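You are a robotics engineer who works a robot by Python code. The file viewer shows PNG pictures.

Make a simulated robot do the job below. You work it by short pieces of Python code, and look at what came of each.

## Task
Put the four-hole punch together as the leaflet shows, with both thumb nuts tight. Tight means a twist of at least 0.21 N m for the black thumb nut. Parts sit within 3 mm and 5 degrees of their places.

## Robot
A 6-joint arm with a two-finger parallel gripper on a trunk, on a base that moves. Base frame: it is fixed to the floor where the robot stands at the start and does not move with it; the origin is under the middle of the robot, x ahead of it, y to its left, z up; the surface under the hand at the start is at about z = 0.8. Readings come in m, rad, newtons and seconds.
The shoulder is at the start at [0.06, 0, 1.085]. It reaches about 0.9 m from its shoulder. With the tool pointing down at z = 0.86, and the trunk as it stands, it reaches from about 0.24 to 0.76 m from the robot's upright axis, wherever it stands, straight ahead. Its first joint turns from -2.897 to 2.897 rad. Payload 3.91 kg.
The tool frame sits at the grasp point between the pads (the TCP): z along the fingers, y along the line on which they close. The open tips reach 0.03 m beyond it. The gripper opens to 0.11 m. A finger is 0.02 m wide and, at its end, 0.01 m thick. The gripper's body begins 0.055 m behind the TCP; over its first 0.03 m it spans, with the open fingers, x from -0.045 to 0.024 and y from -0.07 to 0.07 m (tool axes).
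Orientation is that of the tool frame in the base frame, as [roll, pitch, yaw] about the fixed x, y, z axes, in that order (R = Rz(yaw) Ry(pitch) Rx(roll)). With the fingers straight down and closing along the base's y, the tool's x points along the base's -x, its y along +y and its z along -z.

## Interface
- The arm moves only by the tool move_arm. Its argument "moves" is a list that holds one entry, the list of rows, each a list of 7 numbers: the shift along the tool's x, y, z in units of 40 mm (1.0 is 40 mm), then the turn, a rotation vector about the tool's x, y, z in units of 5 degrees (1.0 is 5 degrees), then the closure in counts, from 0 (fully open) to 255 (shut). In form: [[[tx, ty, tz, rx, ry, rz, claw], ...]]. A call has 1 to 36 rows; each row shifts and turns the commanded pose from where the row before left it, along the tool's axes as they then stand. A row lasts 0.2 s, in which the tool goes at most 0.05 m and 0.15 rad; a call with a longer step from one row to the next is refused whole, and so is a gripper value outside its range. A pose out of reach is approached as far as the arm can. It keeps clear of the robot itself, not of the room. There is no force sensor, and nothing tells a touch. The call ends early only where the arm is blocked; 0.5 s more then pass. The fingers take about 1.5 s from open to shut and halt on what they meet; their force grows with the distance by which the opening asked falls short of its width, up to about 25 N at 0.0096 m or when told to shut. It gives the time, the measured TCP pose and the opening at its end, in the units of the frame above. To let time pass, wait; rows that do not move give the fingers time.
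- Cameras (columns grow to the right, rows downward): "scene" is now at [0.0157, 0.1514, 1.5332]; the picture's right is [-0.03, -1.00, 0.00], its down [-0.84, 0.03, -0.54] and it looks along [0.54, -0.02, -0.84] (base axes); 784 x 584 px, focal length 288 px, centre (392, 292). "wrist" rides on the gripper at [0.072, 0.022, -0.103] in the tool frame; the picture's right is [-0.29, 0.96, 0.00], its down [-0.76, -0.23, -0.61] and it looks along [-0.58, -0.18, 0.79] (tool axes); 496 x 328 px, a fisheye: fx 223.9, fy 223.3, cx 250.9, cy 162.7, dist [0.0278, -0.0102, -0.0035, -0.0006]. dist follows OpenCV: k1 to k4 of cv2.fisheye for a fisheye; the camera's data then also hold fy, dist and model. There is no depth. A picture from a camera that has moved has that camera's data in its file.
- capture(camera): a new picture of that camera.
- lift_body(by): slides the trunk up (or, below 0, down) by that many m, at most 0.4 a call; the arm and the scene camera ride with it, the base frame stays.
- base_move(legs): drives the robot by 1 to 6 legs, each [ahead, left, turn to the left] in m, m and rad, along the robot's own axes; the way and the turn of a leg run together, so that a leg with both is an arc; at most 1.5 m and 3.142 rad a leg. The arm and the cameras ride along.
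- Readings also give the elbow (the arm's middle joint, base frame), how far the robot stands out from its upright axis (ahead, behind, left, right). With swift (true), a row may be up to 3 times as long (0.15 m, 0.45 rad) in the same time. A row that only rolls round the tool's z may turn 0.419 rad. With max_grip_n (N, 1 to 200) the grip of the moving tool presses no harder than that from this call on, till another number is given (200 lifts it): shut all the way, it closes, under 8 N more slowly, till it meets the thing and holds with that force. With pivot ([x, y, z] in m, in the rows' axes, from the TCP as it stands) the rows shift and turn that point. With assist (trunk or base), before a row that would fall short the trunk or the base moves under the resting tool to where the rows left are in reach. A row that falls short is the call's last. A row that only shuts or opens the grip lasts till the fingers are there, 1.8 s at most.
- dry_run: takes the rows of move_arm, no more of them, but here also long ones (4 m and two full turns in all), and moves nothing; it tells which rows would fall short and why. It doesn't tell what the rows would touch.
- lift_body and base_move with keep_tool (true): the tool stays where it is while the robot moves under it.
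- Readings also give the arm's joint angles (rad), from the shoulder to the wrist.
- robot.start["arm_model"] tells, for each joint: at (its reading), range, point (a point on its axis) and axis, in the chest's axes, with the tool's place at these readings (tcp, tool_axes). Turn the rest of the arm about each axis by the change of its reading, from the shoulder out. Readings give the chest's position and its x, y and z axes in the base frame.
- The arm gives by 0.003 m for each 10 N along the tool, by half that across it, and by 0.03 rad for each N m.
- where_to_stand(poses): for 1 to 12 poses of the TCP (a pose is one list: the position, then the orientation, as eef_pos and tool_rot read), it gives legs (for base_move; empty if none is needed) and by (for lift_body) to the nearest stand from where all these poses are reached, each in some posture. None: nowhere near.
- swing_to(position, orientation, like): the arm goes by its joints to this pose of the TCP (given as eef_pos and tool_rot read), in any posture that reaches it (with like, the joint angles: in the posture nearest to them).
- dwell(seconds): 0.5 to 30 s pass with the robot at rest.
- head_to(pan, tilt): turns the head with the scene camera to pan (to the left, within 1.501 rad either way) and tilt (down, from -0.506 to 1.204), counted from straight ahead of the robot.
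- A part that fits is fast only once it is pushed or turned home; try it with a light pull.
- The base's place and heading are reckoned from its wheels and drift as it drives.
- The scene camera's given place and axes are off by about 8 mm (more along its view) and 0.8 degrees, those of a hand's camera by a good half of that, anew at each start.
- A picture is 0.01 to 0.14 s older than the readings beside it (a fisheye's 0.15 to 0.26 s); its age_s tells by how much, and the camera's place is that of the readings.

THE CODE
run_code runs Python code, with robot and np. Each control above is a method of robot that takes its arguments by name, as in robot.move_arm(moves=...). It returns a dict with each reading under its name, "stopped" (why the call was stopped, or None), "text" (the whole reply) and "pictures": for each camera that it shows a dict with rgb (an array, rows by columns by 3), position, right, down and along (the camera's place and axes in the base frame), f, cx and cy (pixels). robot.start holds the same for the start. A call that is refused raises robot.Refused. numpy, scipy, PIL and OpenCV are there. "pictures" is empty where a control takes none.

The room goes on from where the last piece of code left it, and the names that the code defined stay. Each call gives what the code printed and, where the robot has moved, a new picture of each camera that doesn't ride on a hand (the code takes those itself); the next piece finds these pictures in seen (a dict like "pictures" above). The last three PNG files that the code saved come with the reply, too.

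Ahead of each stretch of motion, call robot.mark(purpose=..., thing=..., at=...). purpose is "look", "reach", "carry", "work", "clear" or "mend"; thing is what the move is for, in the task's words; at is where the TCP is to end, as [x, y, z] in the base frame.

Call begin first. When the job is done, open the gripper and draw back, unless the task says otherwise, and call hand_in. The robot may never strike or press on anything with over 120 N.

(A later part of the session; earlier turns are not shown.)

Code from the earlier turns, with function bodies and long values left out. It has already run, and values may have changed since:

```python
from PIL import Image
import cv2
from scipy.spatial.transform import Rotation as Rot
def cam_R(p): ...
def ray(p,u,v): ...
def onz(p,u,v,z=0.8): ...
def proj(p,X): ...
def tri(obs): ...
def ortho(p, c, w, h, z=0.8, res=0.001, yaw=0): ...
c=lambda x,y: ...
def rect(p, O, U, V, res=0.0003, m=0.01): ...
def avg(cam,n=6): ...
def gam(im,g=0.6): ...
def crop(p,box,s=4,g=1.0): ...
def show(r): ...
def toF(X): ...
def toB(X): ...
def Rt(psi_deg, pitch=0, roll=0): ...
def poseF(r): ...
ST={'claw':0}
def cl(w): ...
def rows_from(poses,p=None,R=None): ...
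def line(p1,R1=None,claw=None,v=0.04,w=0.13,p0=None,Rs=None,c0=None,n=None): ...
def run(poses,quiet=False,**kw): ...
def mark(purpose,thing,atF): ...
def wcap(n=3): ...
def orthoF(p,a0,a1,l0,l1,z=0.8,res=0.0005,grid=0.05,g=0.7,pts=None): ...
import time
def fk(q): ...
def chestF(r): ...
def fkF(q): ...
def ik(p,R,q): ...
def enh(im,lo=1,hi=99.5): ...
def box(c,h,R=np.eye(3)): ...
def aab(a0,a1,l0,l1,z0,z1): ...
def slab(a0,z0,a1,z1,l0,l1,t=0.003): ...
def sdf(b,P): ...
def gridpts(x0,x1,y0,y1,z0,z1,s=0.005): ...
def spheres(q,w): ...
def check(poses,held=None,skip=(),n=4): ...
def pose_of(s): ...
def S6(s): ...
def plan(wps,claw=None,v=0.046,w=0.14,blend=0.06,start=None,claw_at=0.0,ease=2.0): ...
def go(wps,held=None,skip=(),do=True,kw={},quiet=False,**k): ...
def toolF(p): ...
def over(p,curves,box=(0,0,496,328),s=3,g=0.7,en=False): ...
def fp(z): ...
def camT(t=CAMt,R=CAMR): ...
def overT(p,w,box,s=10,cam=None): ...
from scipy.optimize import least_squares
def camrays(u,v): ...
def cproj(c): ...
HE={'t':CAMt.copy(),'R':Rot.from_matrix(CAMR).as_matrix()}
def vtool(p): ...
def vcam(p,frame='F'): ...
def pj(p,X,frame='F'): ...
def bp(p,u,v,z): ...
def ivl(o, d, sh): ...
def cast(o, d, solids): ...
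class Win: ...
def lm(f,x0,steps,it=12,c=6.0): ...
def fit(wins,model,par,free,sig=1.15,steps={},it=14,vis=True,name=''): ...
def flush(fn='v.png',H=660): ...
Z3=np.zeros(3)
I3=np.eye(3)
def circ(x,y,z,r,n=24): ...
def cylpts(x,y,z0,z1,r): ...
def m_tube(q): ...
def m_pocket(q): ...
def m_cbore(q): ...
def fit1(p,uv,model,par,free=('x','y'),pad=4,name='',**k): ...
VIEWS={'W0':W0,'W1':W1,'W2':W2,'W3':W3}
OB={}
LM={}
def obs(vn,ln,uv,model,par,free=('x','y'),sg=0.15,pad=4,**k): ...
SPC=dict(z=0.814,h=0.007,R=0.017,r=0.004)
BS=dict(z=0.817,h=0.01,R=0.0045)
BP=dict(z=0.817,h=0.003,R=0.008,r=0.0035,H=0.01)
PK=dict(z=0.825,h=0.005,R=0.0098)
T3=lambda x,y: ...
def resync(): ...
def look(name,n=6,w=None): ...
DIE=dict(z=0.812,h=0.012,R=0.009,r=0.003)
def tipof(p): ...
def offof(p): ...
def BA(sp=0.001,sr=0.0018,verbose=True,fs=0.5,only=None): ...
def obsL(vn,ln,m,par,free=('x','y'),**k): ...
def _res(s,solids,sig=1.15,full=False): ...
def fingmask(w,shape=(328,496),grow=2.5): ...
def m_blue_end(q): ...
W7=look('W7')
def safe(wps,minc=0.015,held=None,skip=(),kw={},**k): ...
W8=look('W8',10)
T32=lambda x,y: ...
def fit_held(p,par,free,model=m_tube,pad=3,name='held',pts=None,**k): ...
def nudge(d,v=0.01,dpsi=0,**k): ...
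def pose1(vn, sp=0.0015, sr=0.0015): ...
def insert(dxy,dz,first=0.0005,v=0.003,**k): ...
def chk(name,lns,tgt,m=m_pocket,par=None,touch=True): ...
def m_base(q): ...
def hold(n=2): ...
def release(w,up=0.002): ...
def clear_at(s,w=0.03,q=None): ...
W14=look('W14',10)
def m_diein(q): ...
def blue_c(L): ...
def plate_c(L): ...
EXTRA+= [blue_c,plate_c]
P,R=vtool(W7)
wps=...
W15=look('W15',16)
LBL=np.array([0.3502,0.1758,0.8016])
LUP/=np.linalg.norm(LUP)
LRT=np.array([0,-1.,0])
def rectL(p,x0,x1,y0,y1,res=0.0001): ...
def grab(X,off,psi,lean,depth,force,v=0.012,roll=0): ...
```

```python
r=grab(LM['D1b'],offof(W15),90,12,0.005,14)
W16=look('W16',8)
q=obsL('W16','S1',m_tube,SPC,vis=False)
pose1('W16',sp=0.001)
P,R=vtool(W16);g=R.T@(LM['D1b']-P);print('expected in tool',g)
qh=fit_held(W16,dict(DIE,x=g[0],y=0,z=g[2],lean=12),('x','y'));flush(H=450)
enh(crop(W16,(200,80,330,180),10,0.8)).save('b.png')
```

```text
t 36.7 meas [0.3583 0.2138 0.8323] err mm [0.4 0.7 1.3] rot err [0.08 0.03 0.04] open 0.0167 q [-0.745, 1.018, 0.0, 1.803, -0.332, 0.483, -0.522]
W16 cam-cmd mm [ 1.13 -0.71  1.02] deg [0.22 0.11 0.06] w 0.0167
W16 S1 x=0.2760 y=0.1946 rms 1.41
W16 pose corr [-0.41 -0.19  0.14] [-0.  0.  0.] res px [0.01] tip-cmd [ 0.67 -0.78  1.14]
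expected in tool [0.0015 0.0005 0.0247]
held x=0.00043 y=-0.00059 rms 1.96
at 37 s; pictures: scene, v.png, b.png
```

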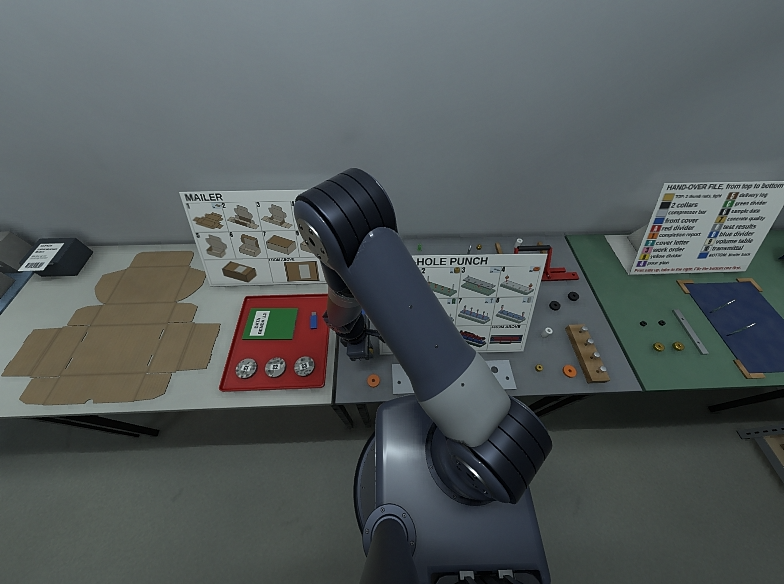

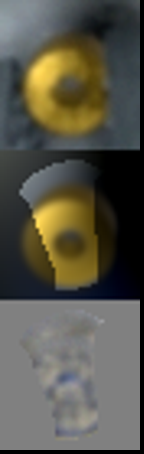

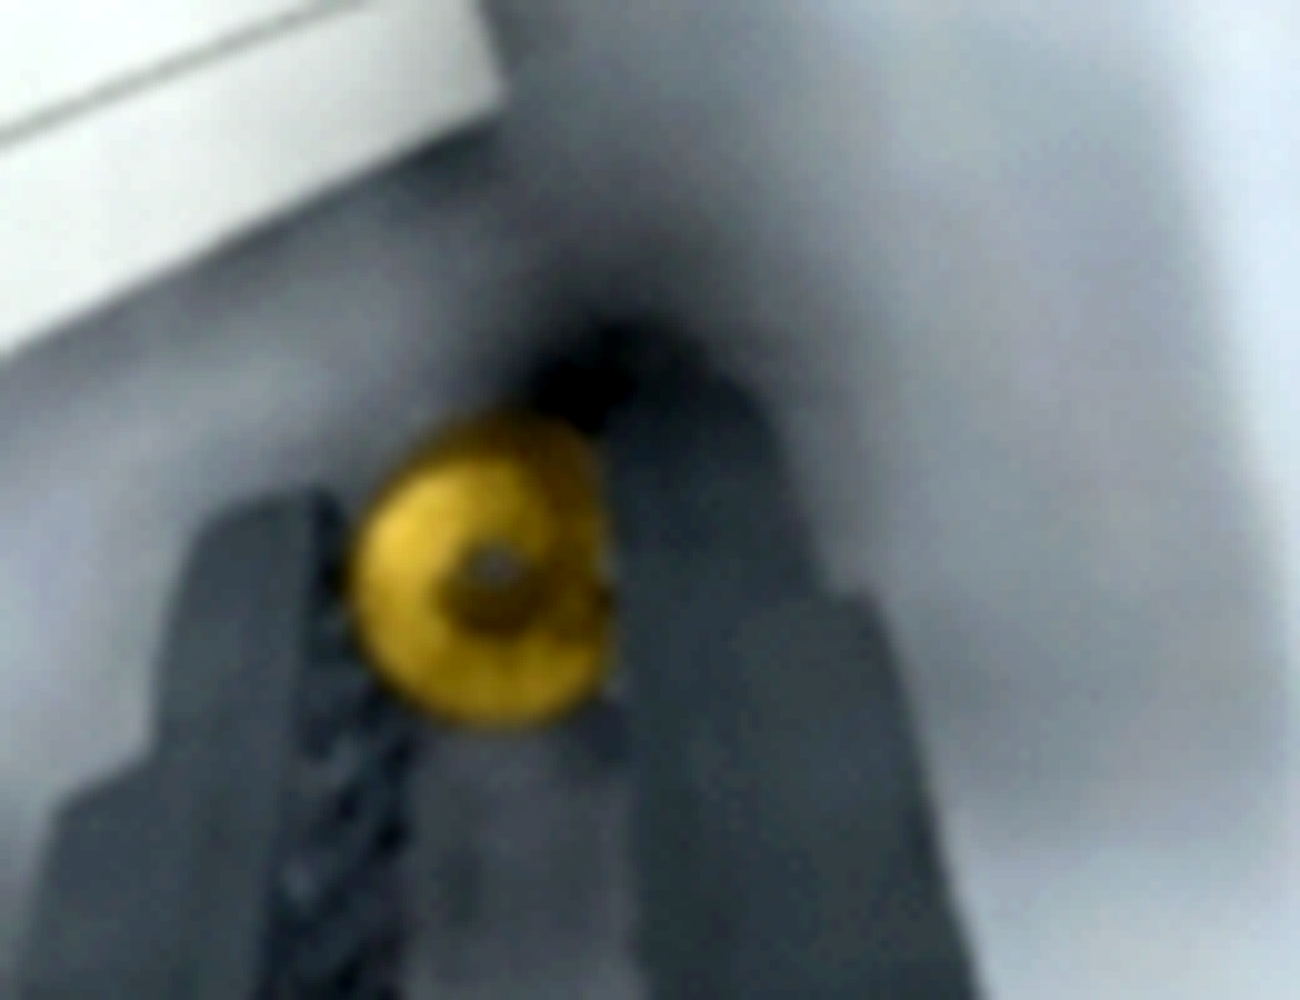

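```python
HELDq=dict(DIE,x=qh['x'],y=qh['y'],z=0.0252,lean=12)
def bframe():
    C=(LM['P1']+LM['P4'])/2;dd=LM['P1']-LM['P4'];yaw=np.arctan2(-dd[0],dd[1]);return C,Rot.from_euler('z',yaw).as_matrix(),yaw
def bpt(a,l,z=0): C,Rb,_=bframe();return C+Rb@[a,l,z]
def m_corner(q):
    R=Rot.from_euler('z',q['yaw']).as_matrix();sx,sy=q['sx'],q['sy']
    return [(('b',min(0,-sx*.3),max(0,-sx*.3),min(0,-sy*.3),max(0,-sy*.3),-q['H'],0),[],np.array([q['x'],q['y'],q['z']]),R)]
def visible(p,X,m=4):
    u=pj(p,X);o,R=vcam(p)
    if ((X-o)@R)[2]<=0 or not(m<u[0]<496-m and m<u[1]<328-m): return False
    if 'fm' not in p: p['fm']=fingmask(p['w'],grow=m)
    return p['fm'][int(u[1]),int(u[0])]
COR={}
def obsC(vn,ln,rad=0.012,sg=0.2,mask=None,**k):
    p=VIEWS[vn];X=LM[ln];par=dict(COR[ln],x=X[0],y=X[1],z=X[2])
    if not visible(p,X): return None
    for it in range(2):
        X=np.array([par['x'],par['y'],par['z']])
        kk=dict(k); 
        if it==0: kk['vis']=False
        import io,contextlib
        with contextlib.redirect_stdout(io.StringIO()):
            par=fit([Win(p,circ(*X,rad),pad=3,ss=4,mask=mask)],m_corner,par,['x','y'],steps=dict(x=0.0003,y=0.0003),**kk)
    X=np.array([par['x'],par['y'],par['z']]);print(vn,ln,((X-LM[ln])*1000).round(2)[:2],'rms %.1f'%par['rms'])
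    OB[(vn,ln)]=(*pj(p,X),sg);return par
C,Rb,byaw=bframe()
for k in [k for k in OB if k[1]=='gFL']: del OB[k]
for ln,sx,sy in (('gFL',-1,1),('gFR',-1,-1),('gBL',1,1),('gBR',1,-1)):
    LM[ln]=bpt(-0.04 if sx<0 else 0.064,sy*0.17);COR[ln]=dict(sx=sx,sy=sy,yaw=byaw,H=0.018)
for vn in ('W2','W3','W8','W14','W9'):
    for ln in COR:
        if (vn,ln) not in (('W2','gBL'),): obsC(vn,ln)
flush(H=330)
```

```text
W2 gFL [ 0.14 -0.07] rms 1.1
W2 gFR [ 1.34 -0.18] rms 0.7
W2 gBR [ 2.81 -7.11] rms 3.2
W3 gFL [ 1.93 -0.14] rms 1.3
W3 gFR [-2.06 -4.95] rms 0.3
W3 gBR [ 6.84 -2.69] rms 0.3
W8 gFR [ 0.25 -0.49] rms 7.8
W8 gBL [-1.43 15.16] rms 5.4
W8 gBR [0.56 0.34] rms 0.7
W14 gFR [ 0.37 -0.09] rms 7.2
W14 gBL [0.44 0.81] rms 4.8
W14 gBR [0.41 0.52] rms 0.8
W9 gFR [-14.82  -1.76] rms 6.6
W9 gBL [0.51 0.47] rms 4.0
at 37 s; pictures: v.png
```

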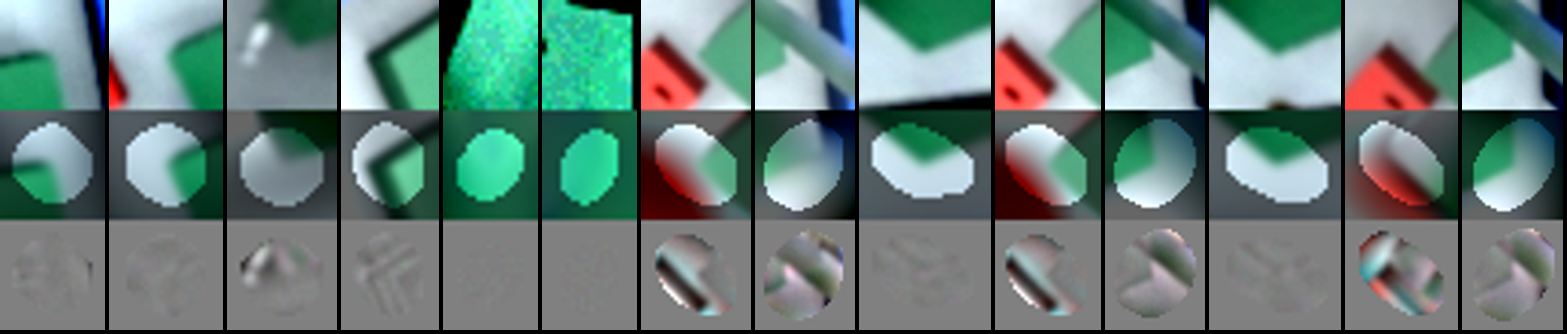

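```python
X=bpt(0.025,0.15)
over(W8,[],(420,90,496,165),16,0.8,True).save('a.png')
def ovl(p,curves,box,s=8,g=0.8,frame='F'):
    im=np.array(enh(crop(p,box,s,g)))
    for i,cv in enumerate(curves):
        u=(pj(p,np.atleast_2d(cv),frame)-np.array(box[:2])+0.5)*s-0.5
        col=[(255,0,255),(0,255,255),(255,255,0),(255,0,0)][i%4]
        for x in u: cv2.circle(im,(int(round(x[0])),int(round(x[1]))),1,col,-1)
    return Image.fromarray(im)
ovl(W8,[circ(X[0],X[1],X[2]+h,0.004,40) for h in (0,0.05,0.07,0.08,0.09,0.1)],(360,60,480,160),13).save('b.png')
ovl(W14,[circ(X[0],X[1],X[2]+h,0.004,40) for h in (0,0.05,0.07,0.08,0.09,0.1)],(360,60,480,160),13).save('c.png')
```

```text
at 37 s; pictures: a.png, b.png, c.png
```

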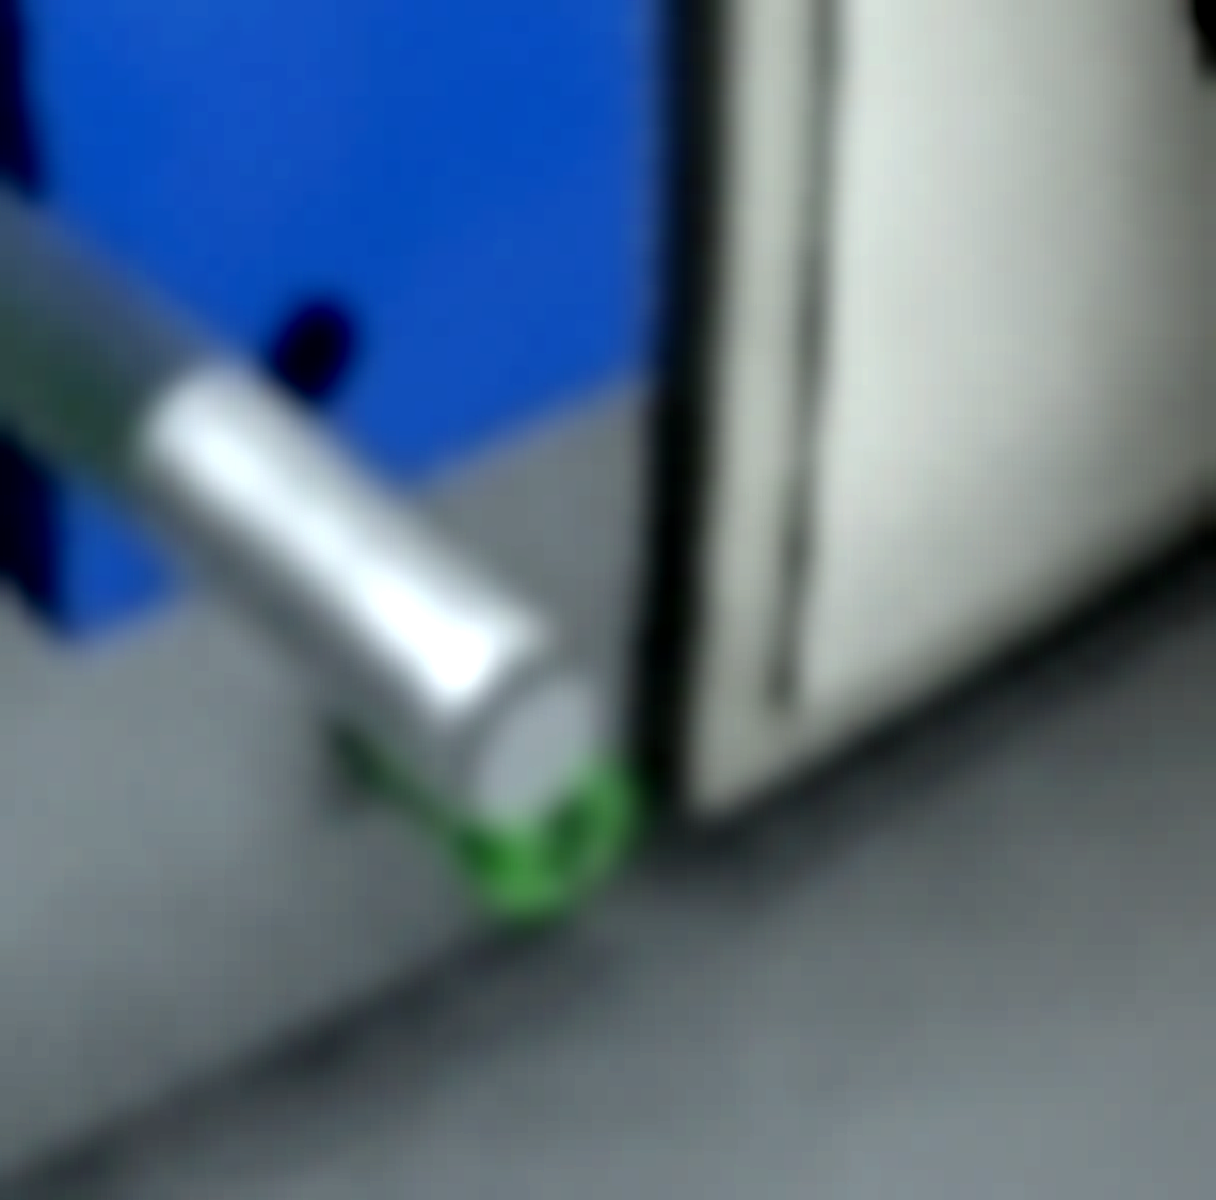

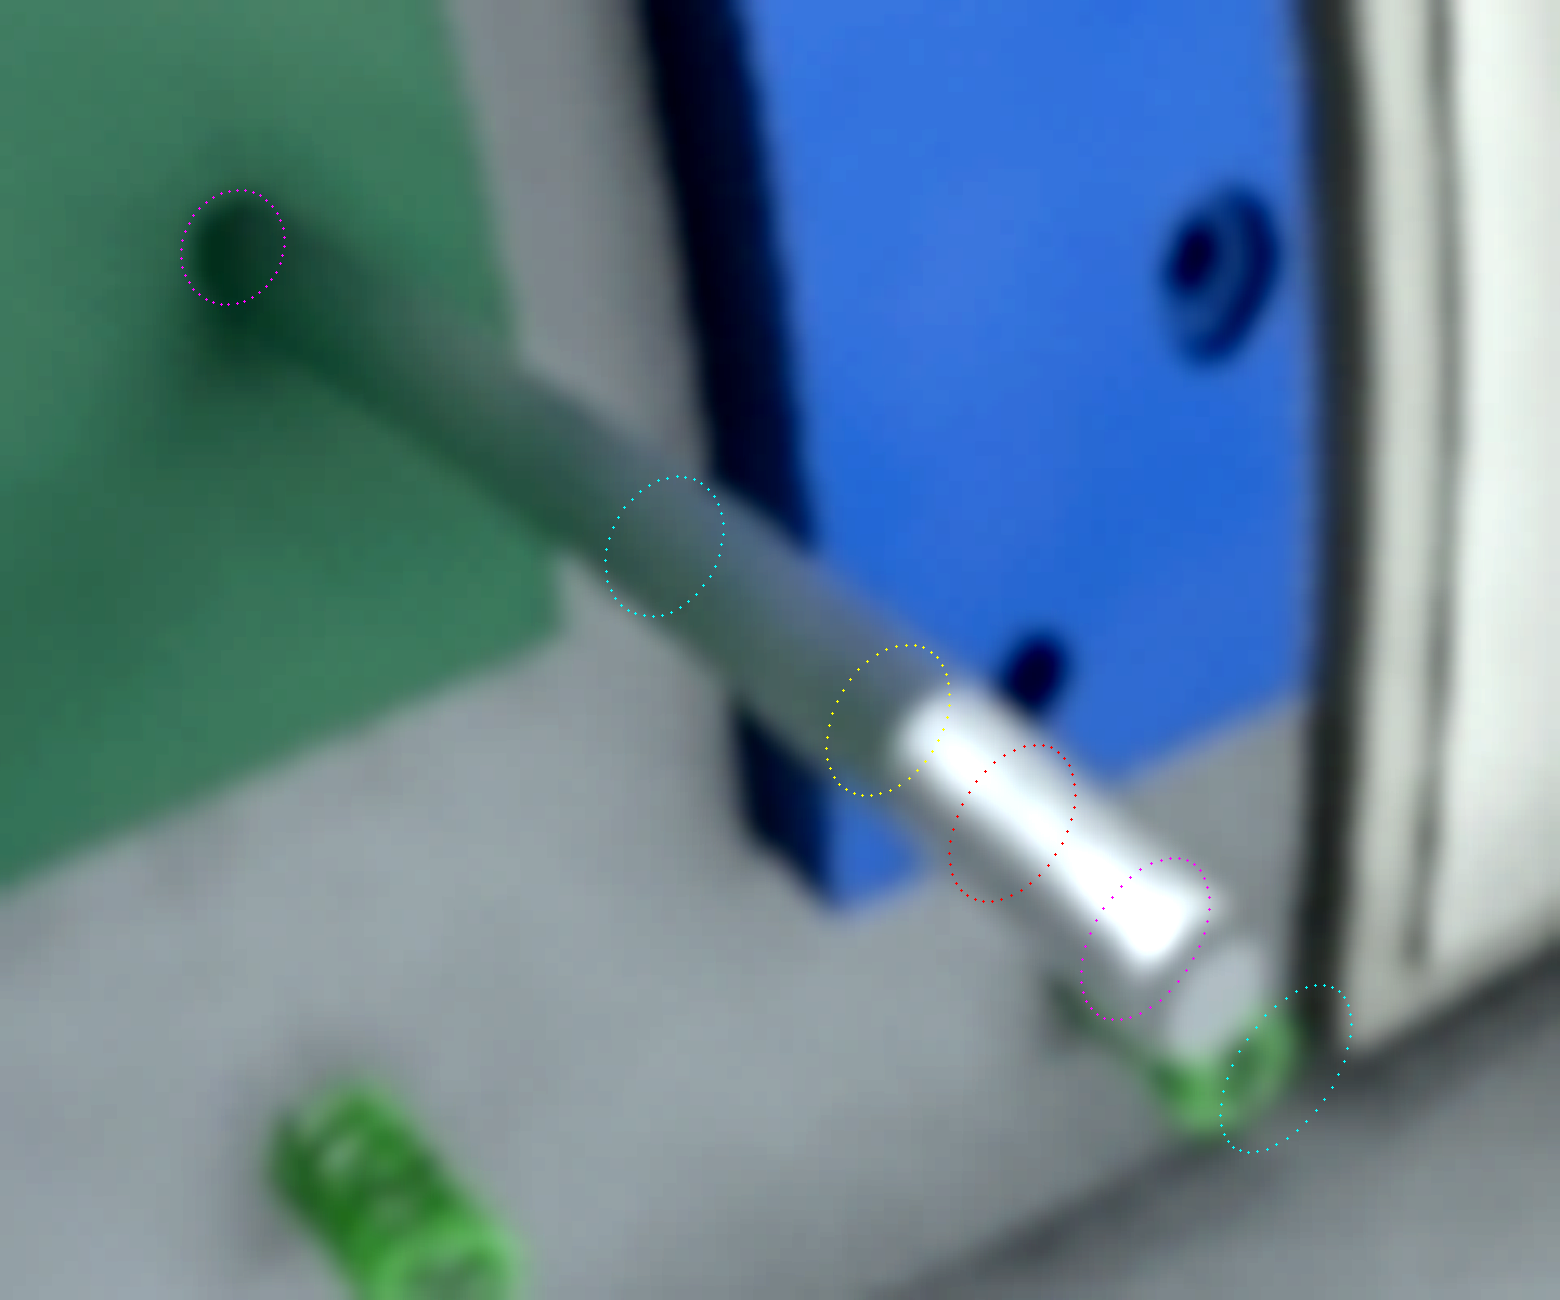

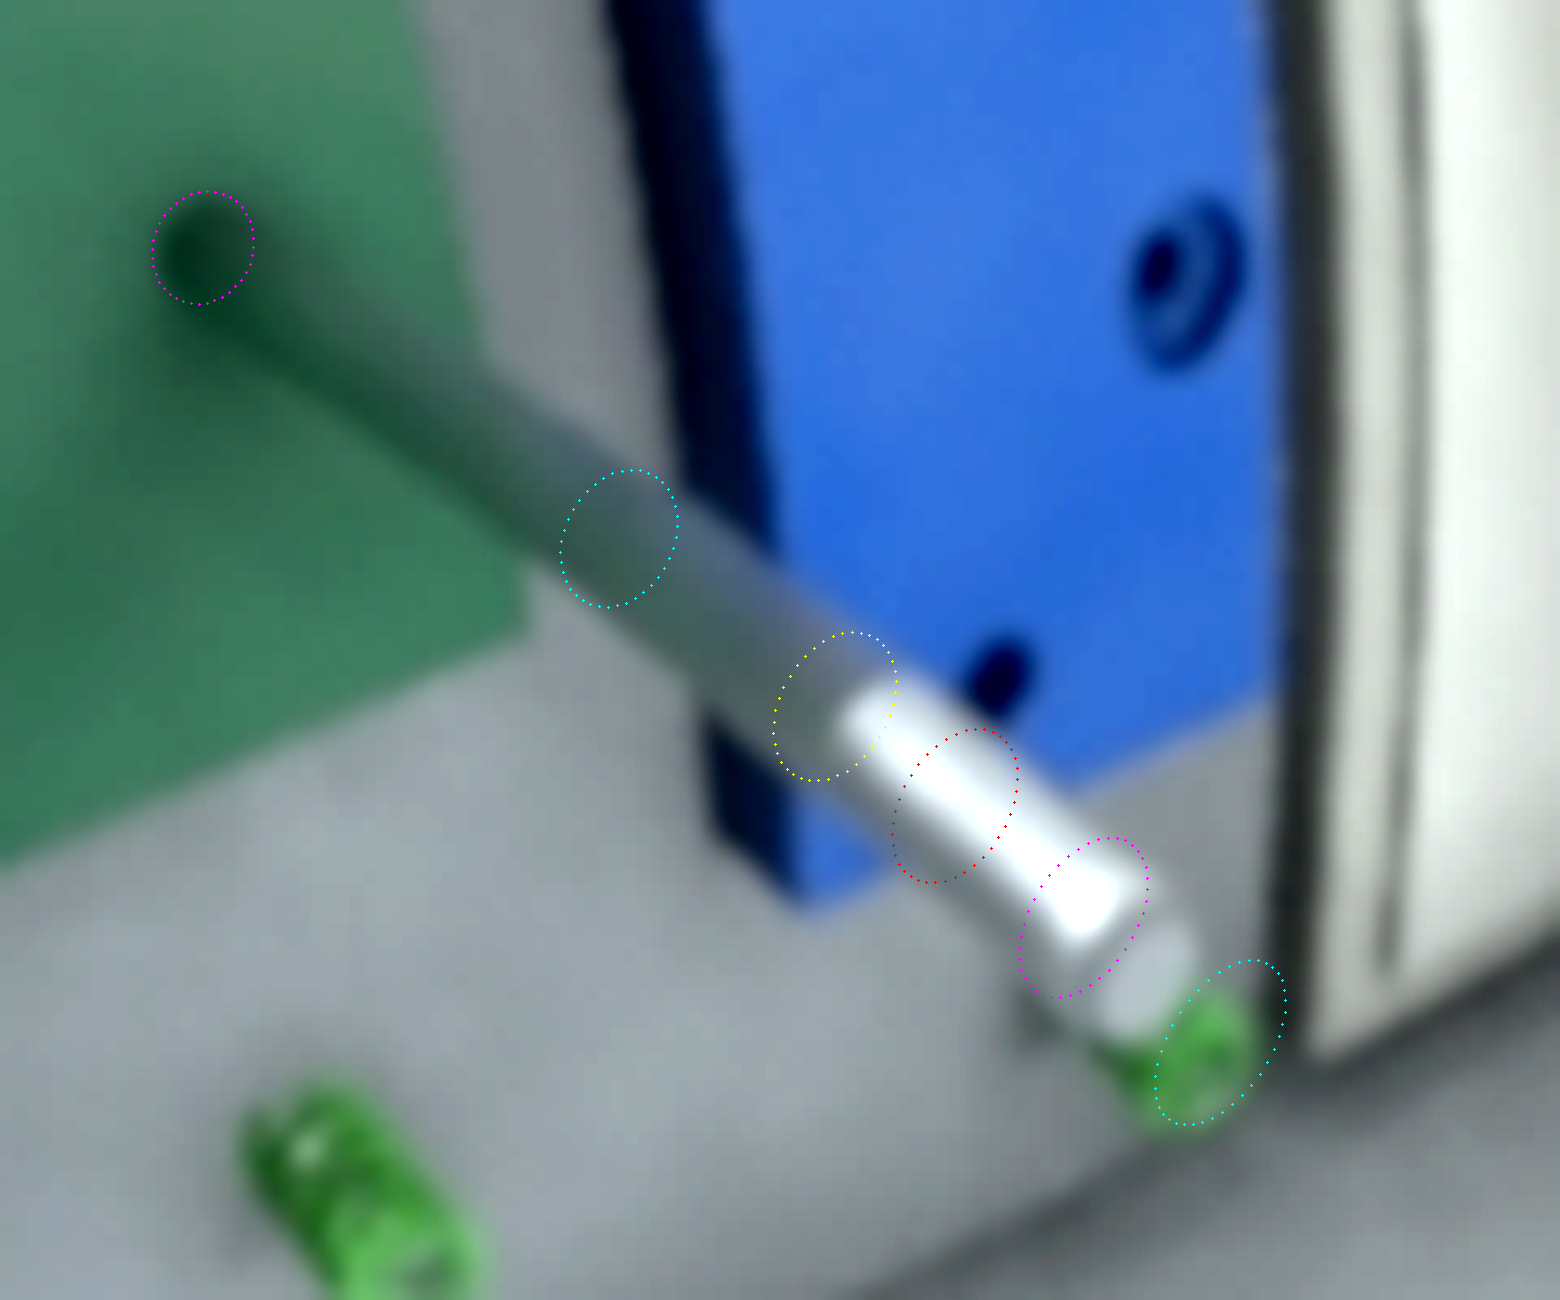

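```python
import io,contextlib
for k in [k for k in OB if k[1] in COR]: del OB[k]
def quiet(f,*a,**k):
    with contextlib.redirect_stdout(io.StringIO()): return f(*a,**k)
def edge_meas(p,X,n,t,up,H,frame='F',rng=0.003,half=0.005,maxrms=2.2,ext=2):
    # X on the top edge, n outward, t along; returns offset along n
    R=np.array([n,np.cross(up,n),up]).T
    try: w=Win(p,np.array([X+t*half,X-t*half,X+t*half-up*H*(ext>0),X-t*half-up*H*(ext>0)]) if (vcam(p,frame)[0]-X)@n>0 else np.array([X+t*half,X-t*half]),frame=frame,pad=5,ss=4)
    except Exception: return None
    if w.m.sum()<60: return None
    f=lambda d:w.res([(('b',-0.3,d,-0.3,0.3,-H,0),[],X,R)])
    ds=np.arange(-rng,rng+1e-9,0.00075);cs=[np.mean(f(d)**2) for d in ds];i=int(np.argmin(cs))
    if i in (0,len(ds)-1): return None
    d2=ds[i]+np.arange(-2,3)*0.00025;c2=np.array([np.mean(f(d)**2) for d in d2]);co=np.polyfit((d2-ds[i])*1000,c2,2)
    if co[0]<=0: return None
    d=ds[i]+np.clip(-co[1]/2/co[0],-.6,.6)/1000;rms=np.sqrt(c2.min())
    if rms>maxrms or max(cs)<4*c2.min(): return None
    return d,rms
def box_edges(O,R,x0,x1,y0,y1,z,H,step=0.02,sides='fblr',inset=0.012):
    E=[]
    for nm,A,B,n in (('f',(x0,y0+inset),(x0,y1-inset),(-1,0)),('b',(x1,y0+inset),(x1,y1-inset),(1,0)),('l',(x0+inset,y1),(x1-inset,y1),(0,1)),('r',(x0+inset,y0),(x1-inset,y0),(0,-1))):
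        if nm not in sides: continue
        A=np.array([*A,z]);B=np.array([*B,z]);L=np.linalg.norm(B-A);t=R@(B-A)/L
        for P in np.linspace(A,B,max(2,int(round(L/(step if nm in 'fb' else step*0.7)))+1)): E.append((nm,O+R@P,R@[*n,0],t,R[:,2],H))
    return E
def measure_edges(p,E,frame='F',maxd=0.26,**k):
    if 'fm' not in p: p['fm']=fingmask(p['w'],grow=6)
    o,R=vcam(p,frame);out=[]
    for nm,X,n,t,up,H in E:
        c=(X-o)@R
        if c[2]<=0 or np.linalg.norm(c)>maxd: continue
        u=cproj(c)
        if not(6<u[0]<490 and 6<u[1]<322) or not p['fm'][int(u[1]),int(u[0])]: continue
        m=edge_meas(p,X,n,t,up,H,frame,**k)
        if m is None: continue
        us=pj(p,X+n*m[0],frame);tp=pj(p,X+n*m[0]+t*0.001,frame)-us;tp/=np.linalg.norm(tp)
        out.append(dict(nm=nm,X=X,d=m[0],rms=m[1],u=us,n=np.array([-tp[1],tp[0]])))
    return out
def esum(eo): 
    return {nm:(len(v),round(float(np.median(v))*1000,2),round(float(np.std(v))*1000,2)) for nm in sorted({e['nm'] for e in eo}) for v in [[e['d'] for e in eo if e['nm']==nm]]}
BD=dict(f=0.04,b=0.0645,L=0.17)
def base_edges(**k):
    C,Rb,_=bframe();return box_edges(C,Rb,-BD['f'],BD['b'],-BD['L'],BD['L'],0,0.018,**k)
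BA(verbose=False,sp=0.0012)
t0=time.time()
for vn in ('W8','W14','W9','W13'):
    eo=measure_edges(VIEWS[vn],base_edges(),maxd=0.33);print(vn,esum(eo));print([(e['nm'],round(e['X'][1],2),round(e['d']*1000,2)) for e in eo])
print(time.time()-t0)
```

```text
cost 90.1 dt mm [-1.29 -0.2   7.28] +- [0.42 0.36 0.43] dr deg [-0.162 -0.072 -0.126] +- [0.1   0.135 0.11 ] hx 0.0090 stands {0: array([ 0.0004, -0.002 , -0.0014]), 1: array([ 0.0006, -0.0019,  0.0024])}
big: {}
W8 {'b': (10, 0.46, 0.26), 'f': (15, -0.08, 0.04), 'l': (3, 0.59, 0.08), 'r': (4, -0.22, 0.09)}
[('f', np.float64(-0.11), np.float64(-0.11)), ('f', np.float64(-0.09), np.float64(-0.01)), ('f', np.float64(-0.07), np.float64(-0.01)), ('f', np.float64(-0.05), np.float64(-0.03)), ('f', np.float64(-0.03), np.float64(-0.04)), ('f', np.float64(-0.01), np.float64(-0.08)), ('f', np.float64(0.01), np.float64(-0.07)), ('f', np.float64(0.03), np.float64(-0.07)), ('f', np.float64(0.05), np.float64(-0.05)), ('f', np.float64(0.07), np.float64(-0.14)), ('f', np.float64(0.09), np.float64(-0.11)), ('f', np.float64(0.11), np.float64(-0.1)), ('f', np.float64(0.13), np.float64(-0.09)), ('f', np.float64(0.15), np.float64(-0.1)), ('f', np.float64(0.17), np.float64(-0.1)), ('b', np.float64(-0.11), np.float64(-0.06)), ('b', np.float64(-0.09), np.float64(-0.08)), ('b', np.float64(-0.07), np.float64(0.1)), ('b', np.float64(0.03), np.float64(0.3)), ('b', np.float64(0.09), np.float64(0.43)), ('b', np.float64(0.11), np.float64(0.5)), ('b', np.float64(0.13), np.float64(0.56)), ('b', np.float64(0.15), np.float64(0.58)), ('b', np.float64(0.17), np.float64(0.6)), ('b', np.float64(0.19), np.float64(0.66)), ('l', np.float64(0.2), np.float64(0.68)), ('l', np.float64(0.2), np.float64(0.59)), ('l', np.float64(0.2), np.float64(0.49)), ('r', np.float64(-0.14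), np.float64(-0.22)), ('r', np.float64(-0.14), np.float64(-0.1)), ('r', np.float64(-0.14), np.float64(-0.36)), ('r', np.float64(-0.14), np.float64(-0.23))]
W14 {'b': (10, 0.33, 0.26), 'f': (15, -0.17, 0.04), 'l': (5, 0.33, 0.18), 'r': (4, -0.41, 0.1)}
[('f', np.float64(-0.11), np.float64(-0.29)), ('f', np.float64(-0.09), np.float64(-0.15)), ('f', np.float64(-0.07), np.float64(-0.14)), ('f', np.float64(-0.05), np.float64(-0.13)), ('f', np.float64(-0.03), np.float64(-0.14)), ('f', np.float64(-0.01), np.float64(-0.17)), ('f', np.float64(0.01), np.float64(-0.21)), ('f', np.float64(0.03), np.float64(-0.15)), ('f', np.float64(0.05), np.float64(-0.23)), ('f', np.float64(0.07), np.float64(-0.25)), ('f', np.float64(0.09), np.float64(-0.17)), ('f', np.float64(0.11), np.float64(-0.21)), ('f', np.float64(0.13), np.float64(-0.17)), ('f', np.float64(0.15), np.float64(-0.23)), ('f', np.float64(0.17), np.float64(-0.21)), ('b', np.float64(-0.11), np.float64(-0.17)), ('b', np.float64(-0.09), np.float64(-0.1)), ('b', np.float64(0.01), np.float64(0.27)), ('b', np.float64(0.03), np.float64(0.38)), ('b', np.float64(0.05), np.float64(0.2)), ('b', np.float64(0.11), np.float64(0.44)), ('b', np.float64(0.13), np.float64(0.26)), ('b', np.float64(0.15), np.float64(0.5)), ('b', np.float64(0.17), np.float64(0.61)), ('b', np.float64(0.19), np.float64(0.67)), ('l', np.float64(0.2), np.float64(0.47)), ('l', np.float64(0.2), np.float64(0.2)), ('l', np.float64(0.2), np.float64(0.11)), ('l', np.float64(0.2), np.float64(0.6)), ('l', np.float64(0.2), np.float64(0.33)), ('r', np.float64(-0.14), np.float64(-0.28)), ('r', np.float64(-0.14), np.float64(-0.51)), ('r', np.float64(-0.14), np.float64(-0.5)), ('r', np.float64(-0.14), np.float64(-0.32))]
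W9 {'b': (7, 0.52, 0.1), 'f': (15, -0.38, 0.13), 'l': (5, 0.5, 0.07), 'r': (3, -0.61, 0.06)}
[('f', np.float64(-0.11), np.float64(-0.21)), ('f', np.float64(-0.09), np.float64(-0.15)), ('f', np.float64(-0.07), np.float64(-0.14)), ('f', np.float64(-0.05), np.float64(-0.17)), ('f', np.float64(-0.03), np.float64(-0.26)), ('f', np.float64(-0.01), np.float64(-0.27)), ('f', np.float64(0.01), np.float64(-0.23)), ('f', np.float64(0.03), np.float64(-0.38)), ('f', np.float64(0.05), np.float64(-0.56)), ('f', np.float64(0.07), np.float64(-0.44)), ('f', np.float64(0.09), np.float64(-0.42)), ('f', np.float64(0.11), np.float64(-0.44)), ('f', np.float64(0.13), np.float64(-0.41)), ('f', np.float64(0.15), np.float64(-0.45)), ('f', np.float64(0.17), np.float64(-0.46)), ('b', np.float64(0.03), np.float64(0.35)), ('b', np.float64(0.09), np.float64(0.4)), ('b', np.float64(0.11), np.float64(0.43)), ('b', np.float64(0.13), np.float64(0.54)), ('b', np.float64(0.15), np.float64(0.54)), ('b', np.float64(0.17), np.float64(0.52)), ('b', np.float64(0.19), np.float64(0.68)), ('l', np.float64(0.2), np.float64(0.51)), ('l', np.float64(0.2), np.float64(0.5)), ('l', np.float64(0.2), np.float64(0.55)), ('l', np.float64(0.2), np.float64(0.36)), ('l', np.float64(0.2), np.float64(0.4)), ('r', np.float64(-0.14), np.float64(-0.49)), ('r', np.float64(-0.14), np.float64(-0.61)), ('r', np.float64(-0.14), np.float64(-0.62))]
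W13 {'b': (6, 0.79, 0.14), 'f': (14, -0.39, 0.12), 'l': (5, 0.55, 0.15), 'r': (3, -0.44, 0.11)}
[('f', np.float64(-0.09), np.float64(-0.15)), ('f', np.float64(-0.07), np.float64(-0.16)), ('f', np.float64(-0.05), np.float64(-0.33)), ('f', np.float64(-0.03), np.float64(-0.27)), ('f', np.float64(-0.01), np.float64(-0.27)), ('f', np.float64(0.01), np.float64(-0.44)), ('f', np.float64(0.03), np.float64(-0.31)), ('f', np.float64(0.05), np.float64(-0.42)), ('f', np.float64(0.07), np.float64(-0.51)), ('f', np.float64(0.09), np.float64(-0.45)), ('f', np.float64(0.11), np.float64(-0.36)), ('f', np.float64(0.13), np.float64(-0.42)), ('f', np.float64(0.15), np.float64(-0.57)), ('f', np.float64(0.17), np.float64(-0.44)), ('b', np.float64(0.03), np.float64(0.55)), ('b', np.float64(0.11), np.float64(0.75)), ('b', np.float64(0.13), np.float64(0.73)), ('b', np.float64(0.15), np.float64(0.84)), ('b', np.float64(0.17), np.float64(0.92)), ('b', np.float64(0.19), np.float64(0.99)), ('l', np.float64(0.2), np.float64(0.42)), ('l', np.float64(0.2), np.float64(0.36)), ('l', np.float64(0.2), np.float64(0.57)), ('l', np.float64(0.2), np.float64(0.55)), ('l', np.float64(0.2), np.float64(0.79)), ('r', np.float64(-0.14), np.float64(-0.44)), ('r', np.float64(-0.14), np.float64(-0.33)), ('r', np.float64(-0.14), np.float64(-0.6))]
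13.440882205963135
at 37 s; pictures: none, as the robot has not moved
```

```python
BF={'C':bframe()[0]+[0.0002,0.00045,0],'yaw':bframe()[2]}
def bframe(): return BF['C'],Rot.from_euler('z',BF['yaw']).as_matrix(),BF['yaw']
BD.update(f=0.04,b=0.0648)
def poseE(vn,eo,pts=(),sp=0.002,sr=0.002,se=0.15,show=True):
    p=VIEWS[vn];P,Q=toolF(p)
    X=np.array([e['X'] for e in eo]).reshape(-1,3);U=np.array([e['u'] for e in eo]).reshape(-1,2);N=np.array([e['n'] for e in eo]).reshape(-1,2)
    XP=np.array([a for a,_,_ in pts]).reshape(-1,3);UP=np.array([b for _,b,_ in pts]).reshape(-1,2);SP=np.array([c for _,_,c in pts]).reshape(-1,1)
    def f(x):
        Q2=Rot.from_rotvec(x[3:]).as_matrix()@Q;o=P+x[:3]+Q2@HE['t'];Rc=Q2@HE['R']
        return np.r_[((cproj((X-o)@Rc)-U)*N).sum(1)/se,((cproj((XP-o)@Rc)-UP)/SP).ravel(),x[:3]/sp,x[3:]/sr]
    s=least_squares(f,np.zeros(6),x_scale=1e-3,loss='soft_l1',f_scale=1.5);x=s.x
    p['tool']=(P+x[:3],Rot.from_rotvec(x[3:]).as_matrix()@Q);p['V']=x;p['eo']=eo
    sd=np.sqrt(np.diag(np.linalg.inv(s.jac.T@s.jac)));r=s.fun[:len(eo)]*se
    if show: print(vn,'corr',(x[:3]*1000).round(2),'+-',(sd[:3]*1000).round(2),np.degrees(x[3:]).round(2),'edges',{nm:(len(v),round(float(np.sqrt(np.mean(np.square(v)))),2)) for nm in sorted({e['nm'] for e in eo}) for v in [[a for a,e in zip(r,eo) if e['nm']==nm]]},'pts',(s.fun[len(eo):-6].reshape(-1,2)*SP).round(2).tolist(),'tip-cmd',(offof(p)*1000).round(2) if 'cmd' in p else '')
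def inB(X): C,Rb,_=bframe();return (np.asarray(X)-C)@Rb
PL=[0.12,0.04,-0.04,-0.12]
def pocket_fit(vn,i,free=('x','y'),par=None,**k):
    X=bpt(0,PL[i]);q=quiet(fit1,VIEWS[vn],None,m_pocket,dict(par or PK,x=X[0],y=X[1],z=X[2]),free,pad=3,**k);Y=np.array([q['x'],q['y'],q['z']])
    print(vn,'pocket',i+1,((inB(Y)-[0,PL[i],0])*1000).round(2)[:2],{k_:round(q[k_]*1000,2) for k_ in free[2:]},'rms %.2f'%q['rms']);return Y
PK.update(h=0.004)
for vn in ('W8','W14','W9'):
    poseE(vn,measure_edges(VIEWS[vn],base_edges(),maxd=0.33))
    for i in (0,2,3): pocket_fit(vn,i,vis=False)
mark('carry','brass die',(0.648,-0.091,0.85))
X=bpt(0,-0.12)
wps=[(0.35,0.212,0.92,90,12),(0.39,0.19,1.12,90,12),(0.62,-0.04,1.13,98,12),(X[0],X[1],1.0,100,12),(X[0],X[1],X[2]+0.075,100,12)]
r=safe(wps,minc=0.014,blend=0.08);r=run(hold(1),quiet=True)
W17=look('W17',10);enh(crop(W17,(0,0,496,260),3.2,0.8)).save('b.png')
```

```text
W8 corr [-0.61 -0.03 -1.08] +- [0.13 0.23 0.15] [-0.1  -0.12  0.  ] edges {'b': (10, 0.09), 'f': (14, 0.05), 'l': (3, 0.08), 'r': (3, 0.07)} pts [] tip-cmd [ 1.72  0.02 -2.96]
W8 pocket 1 [ 0.12 -0.02] {} rms 0.96
W8 pocket 3 [ 0.09 -0.45] {} rms 0.87
W8 pocket 4 [ 0.04 -0.38] {} rms 0.87
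W14 corr [-1.42  0.41 -0.5 ] +- [0.15 0.24 0.15] [-0.05 -0.17  0.01] edges {'b': (10, 0.1), 'f': (14, 0.04), 'l': (5, 0.23), 'r': (4, 0.05)} pts [] tip-cmd [-0.07  0.69  1.01]
W14 pocket 1 [0.03 0.03] {} rms 1.09
W14 pocket 3 [-0.03 -0.43] {} rms 0.91
W14 pocket 4 [-0.04 -0.3 ] {} rms 0.83
W9 corr [-0.69 -0.04 -0.24] +- [0.06 0.21 0.12] [ 0.03 -0.06  0.03] edges {'b': (7, 0.05), 'f': (15, 0.05), 'l': (5, 0.05), 'r': (3, 0.05)} pts [] tip-cmd [-0.27  0.   -1.26]
W9 pocket 1 [-0.   -0.31] {} rms 1.19
W9 pocket 3 [-0.2 -0.7] {} rms 0.91
W9 pocket 4 [-0.15 -0.52] {} rms 1.01
rows 21 ik 0.0000 lim 0.68 fing/leaflet 19@0, fing/foot 20@0, fing/studR 20@20, body/leaflet 23@0
t 41.4 meas [ 0.6448 -0.0834  0.9201] err mm [-3.1  1.  -0.5] rot err [ 0.45 -0.13 -0.17] open 0.0166 q [0.084, 1.061, 0.0, 1.154, -0.253, 0.885, -1.669]
W17 cam-cmd mm [-2.36 -0.33 -0.43] deg [ 0.54 -0.03 -0.11] w 0.0166
at 42 s; pictures: scene, b.png
```

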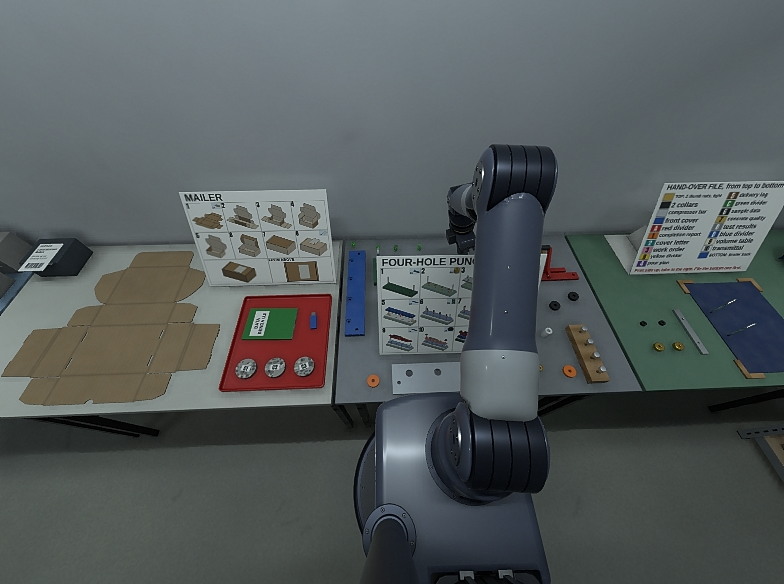

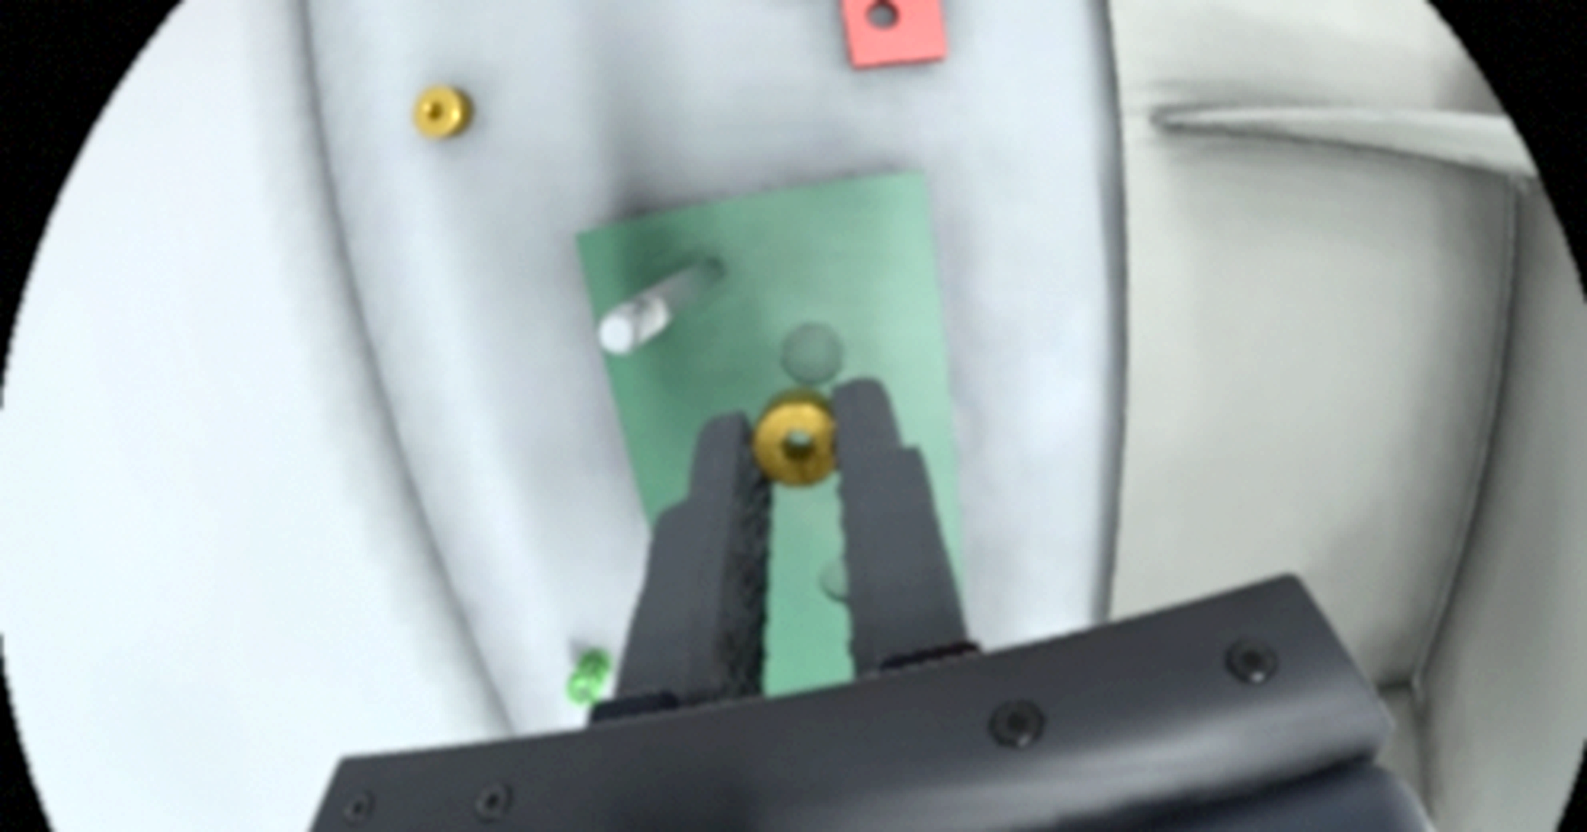

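```python
def locate(vn,E=None,it=2,pts=(),**k):
    p=VIEWS[vn]
    for i in range(it):
        eo=measure_edges(p,(E or base_edges)(),rng=0.0045 if i==0 else 0.002,**k);poseE(vn,eo,pts,show=i==it-1)
base_edges0=base_edges
def base_edges(): return base_edges0(step=0.014)
locate('W17')
Y=pocket_fit('W17',3,('x','y','R'))
def m_stud(q): return [(('c',q['x'],q['y'],q['z']-q['h'],q['z']-0.001,0.004),[],Z3,I3),(('c',q['x'],q['y'],q['z']-0.002,q['z'],q['R']),[],Z3,I3)]
def stud_fit(vn,sg,free=('x','y'),**k):
    X=bpt(0.025,0.15*sg,0.095);q=quiet(fit,[Win(VIEWS[vn],circ(*X,0.004),pad=3)],m_stud,dict(x=X[0],y=X[1],z=X[2],h=0.09,R=0.003),list(free),**k);Y=np.array([q['x'],q['y'],q['z']])
    print(vn,'stud top',((inB(Y)-inB(X))*1000).round(2),'R %.2f rms %.2f'%(q['R']*1000,q['rms']));return Y
stud_fit('W17',-1,('x','y','R'))
q=obsL('W17','D4',m_tube,DIE,('x','y','R'))
qh=fit_held(W17,HELDq,('x','y'));flush(H=450)
HELD=np.array([qh['x'],qh['y'],qh['z']])
P,R=vtool(W17);d=P+R@HELD-bpt(0,-0.12);print('held-target',d*1000)
r=nudge([-d[0],-d[1],0.0115+0.005-d[2]],v=0.025);r=run(hold(1),quiet=True)
W18=look('W18',8);locate('W18')
P,R=vtool(W18);d=P+R@HELD-bpt(0,-0.12);print('held-target',d*1000)
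enh(crop(W18,(130,30,380,200),6,0.8)).save('b.png')
```

```text
W17 corr [1.   0.04 0.37] +- [0.79 2.   1.9 ] [ 0.   -0.01  0.  ] edges {'b': (1, 0.01)} pts [] tip-cmd [-1.35 -0.01 -0.12]
W17 pocket 4 [0.24 0.37] {'R': np.float64(9.87)} rms 1.45
W17 stud top [-0.41  0.18  0.  ] R 3.25 rms 1.47
W17 D4 x=0.7548 y=-0.1860 R=0.00854 rms 4.43
held x=0.00001 y=-0.00067 rms 2.31
held-target [-0.8627  1.0276 79.5925]
t 42.9 meas [ 0.6478 -0.084   0.8577] err mm [-0.9  1.4  0.2] rot err [ 0.45 -0.13 -0.17] open 0.0166 q [0.086, 1.194, 0.0, 1.115, -0.276, 0.796, -1.639]
W18 cam-cmd mm [-0.86  0.67  0.08] deg [ 0.46 -0.01 -0.19] w 0.0166
W18 corr [0.16 0.   0.08] +- [0.97 2.   1.76] [-0.02 -0.    0.04] edges {'b': (4, 0.03)} pts [] tip-cmd [-0.71  0.9   0.11]
held-target [ 0.6391  0.9154 16.7276]
at 43 s; pictures: scene, v.png, b.png
```

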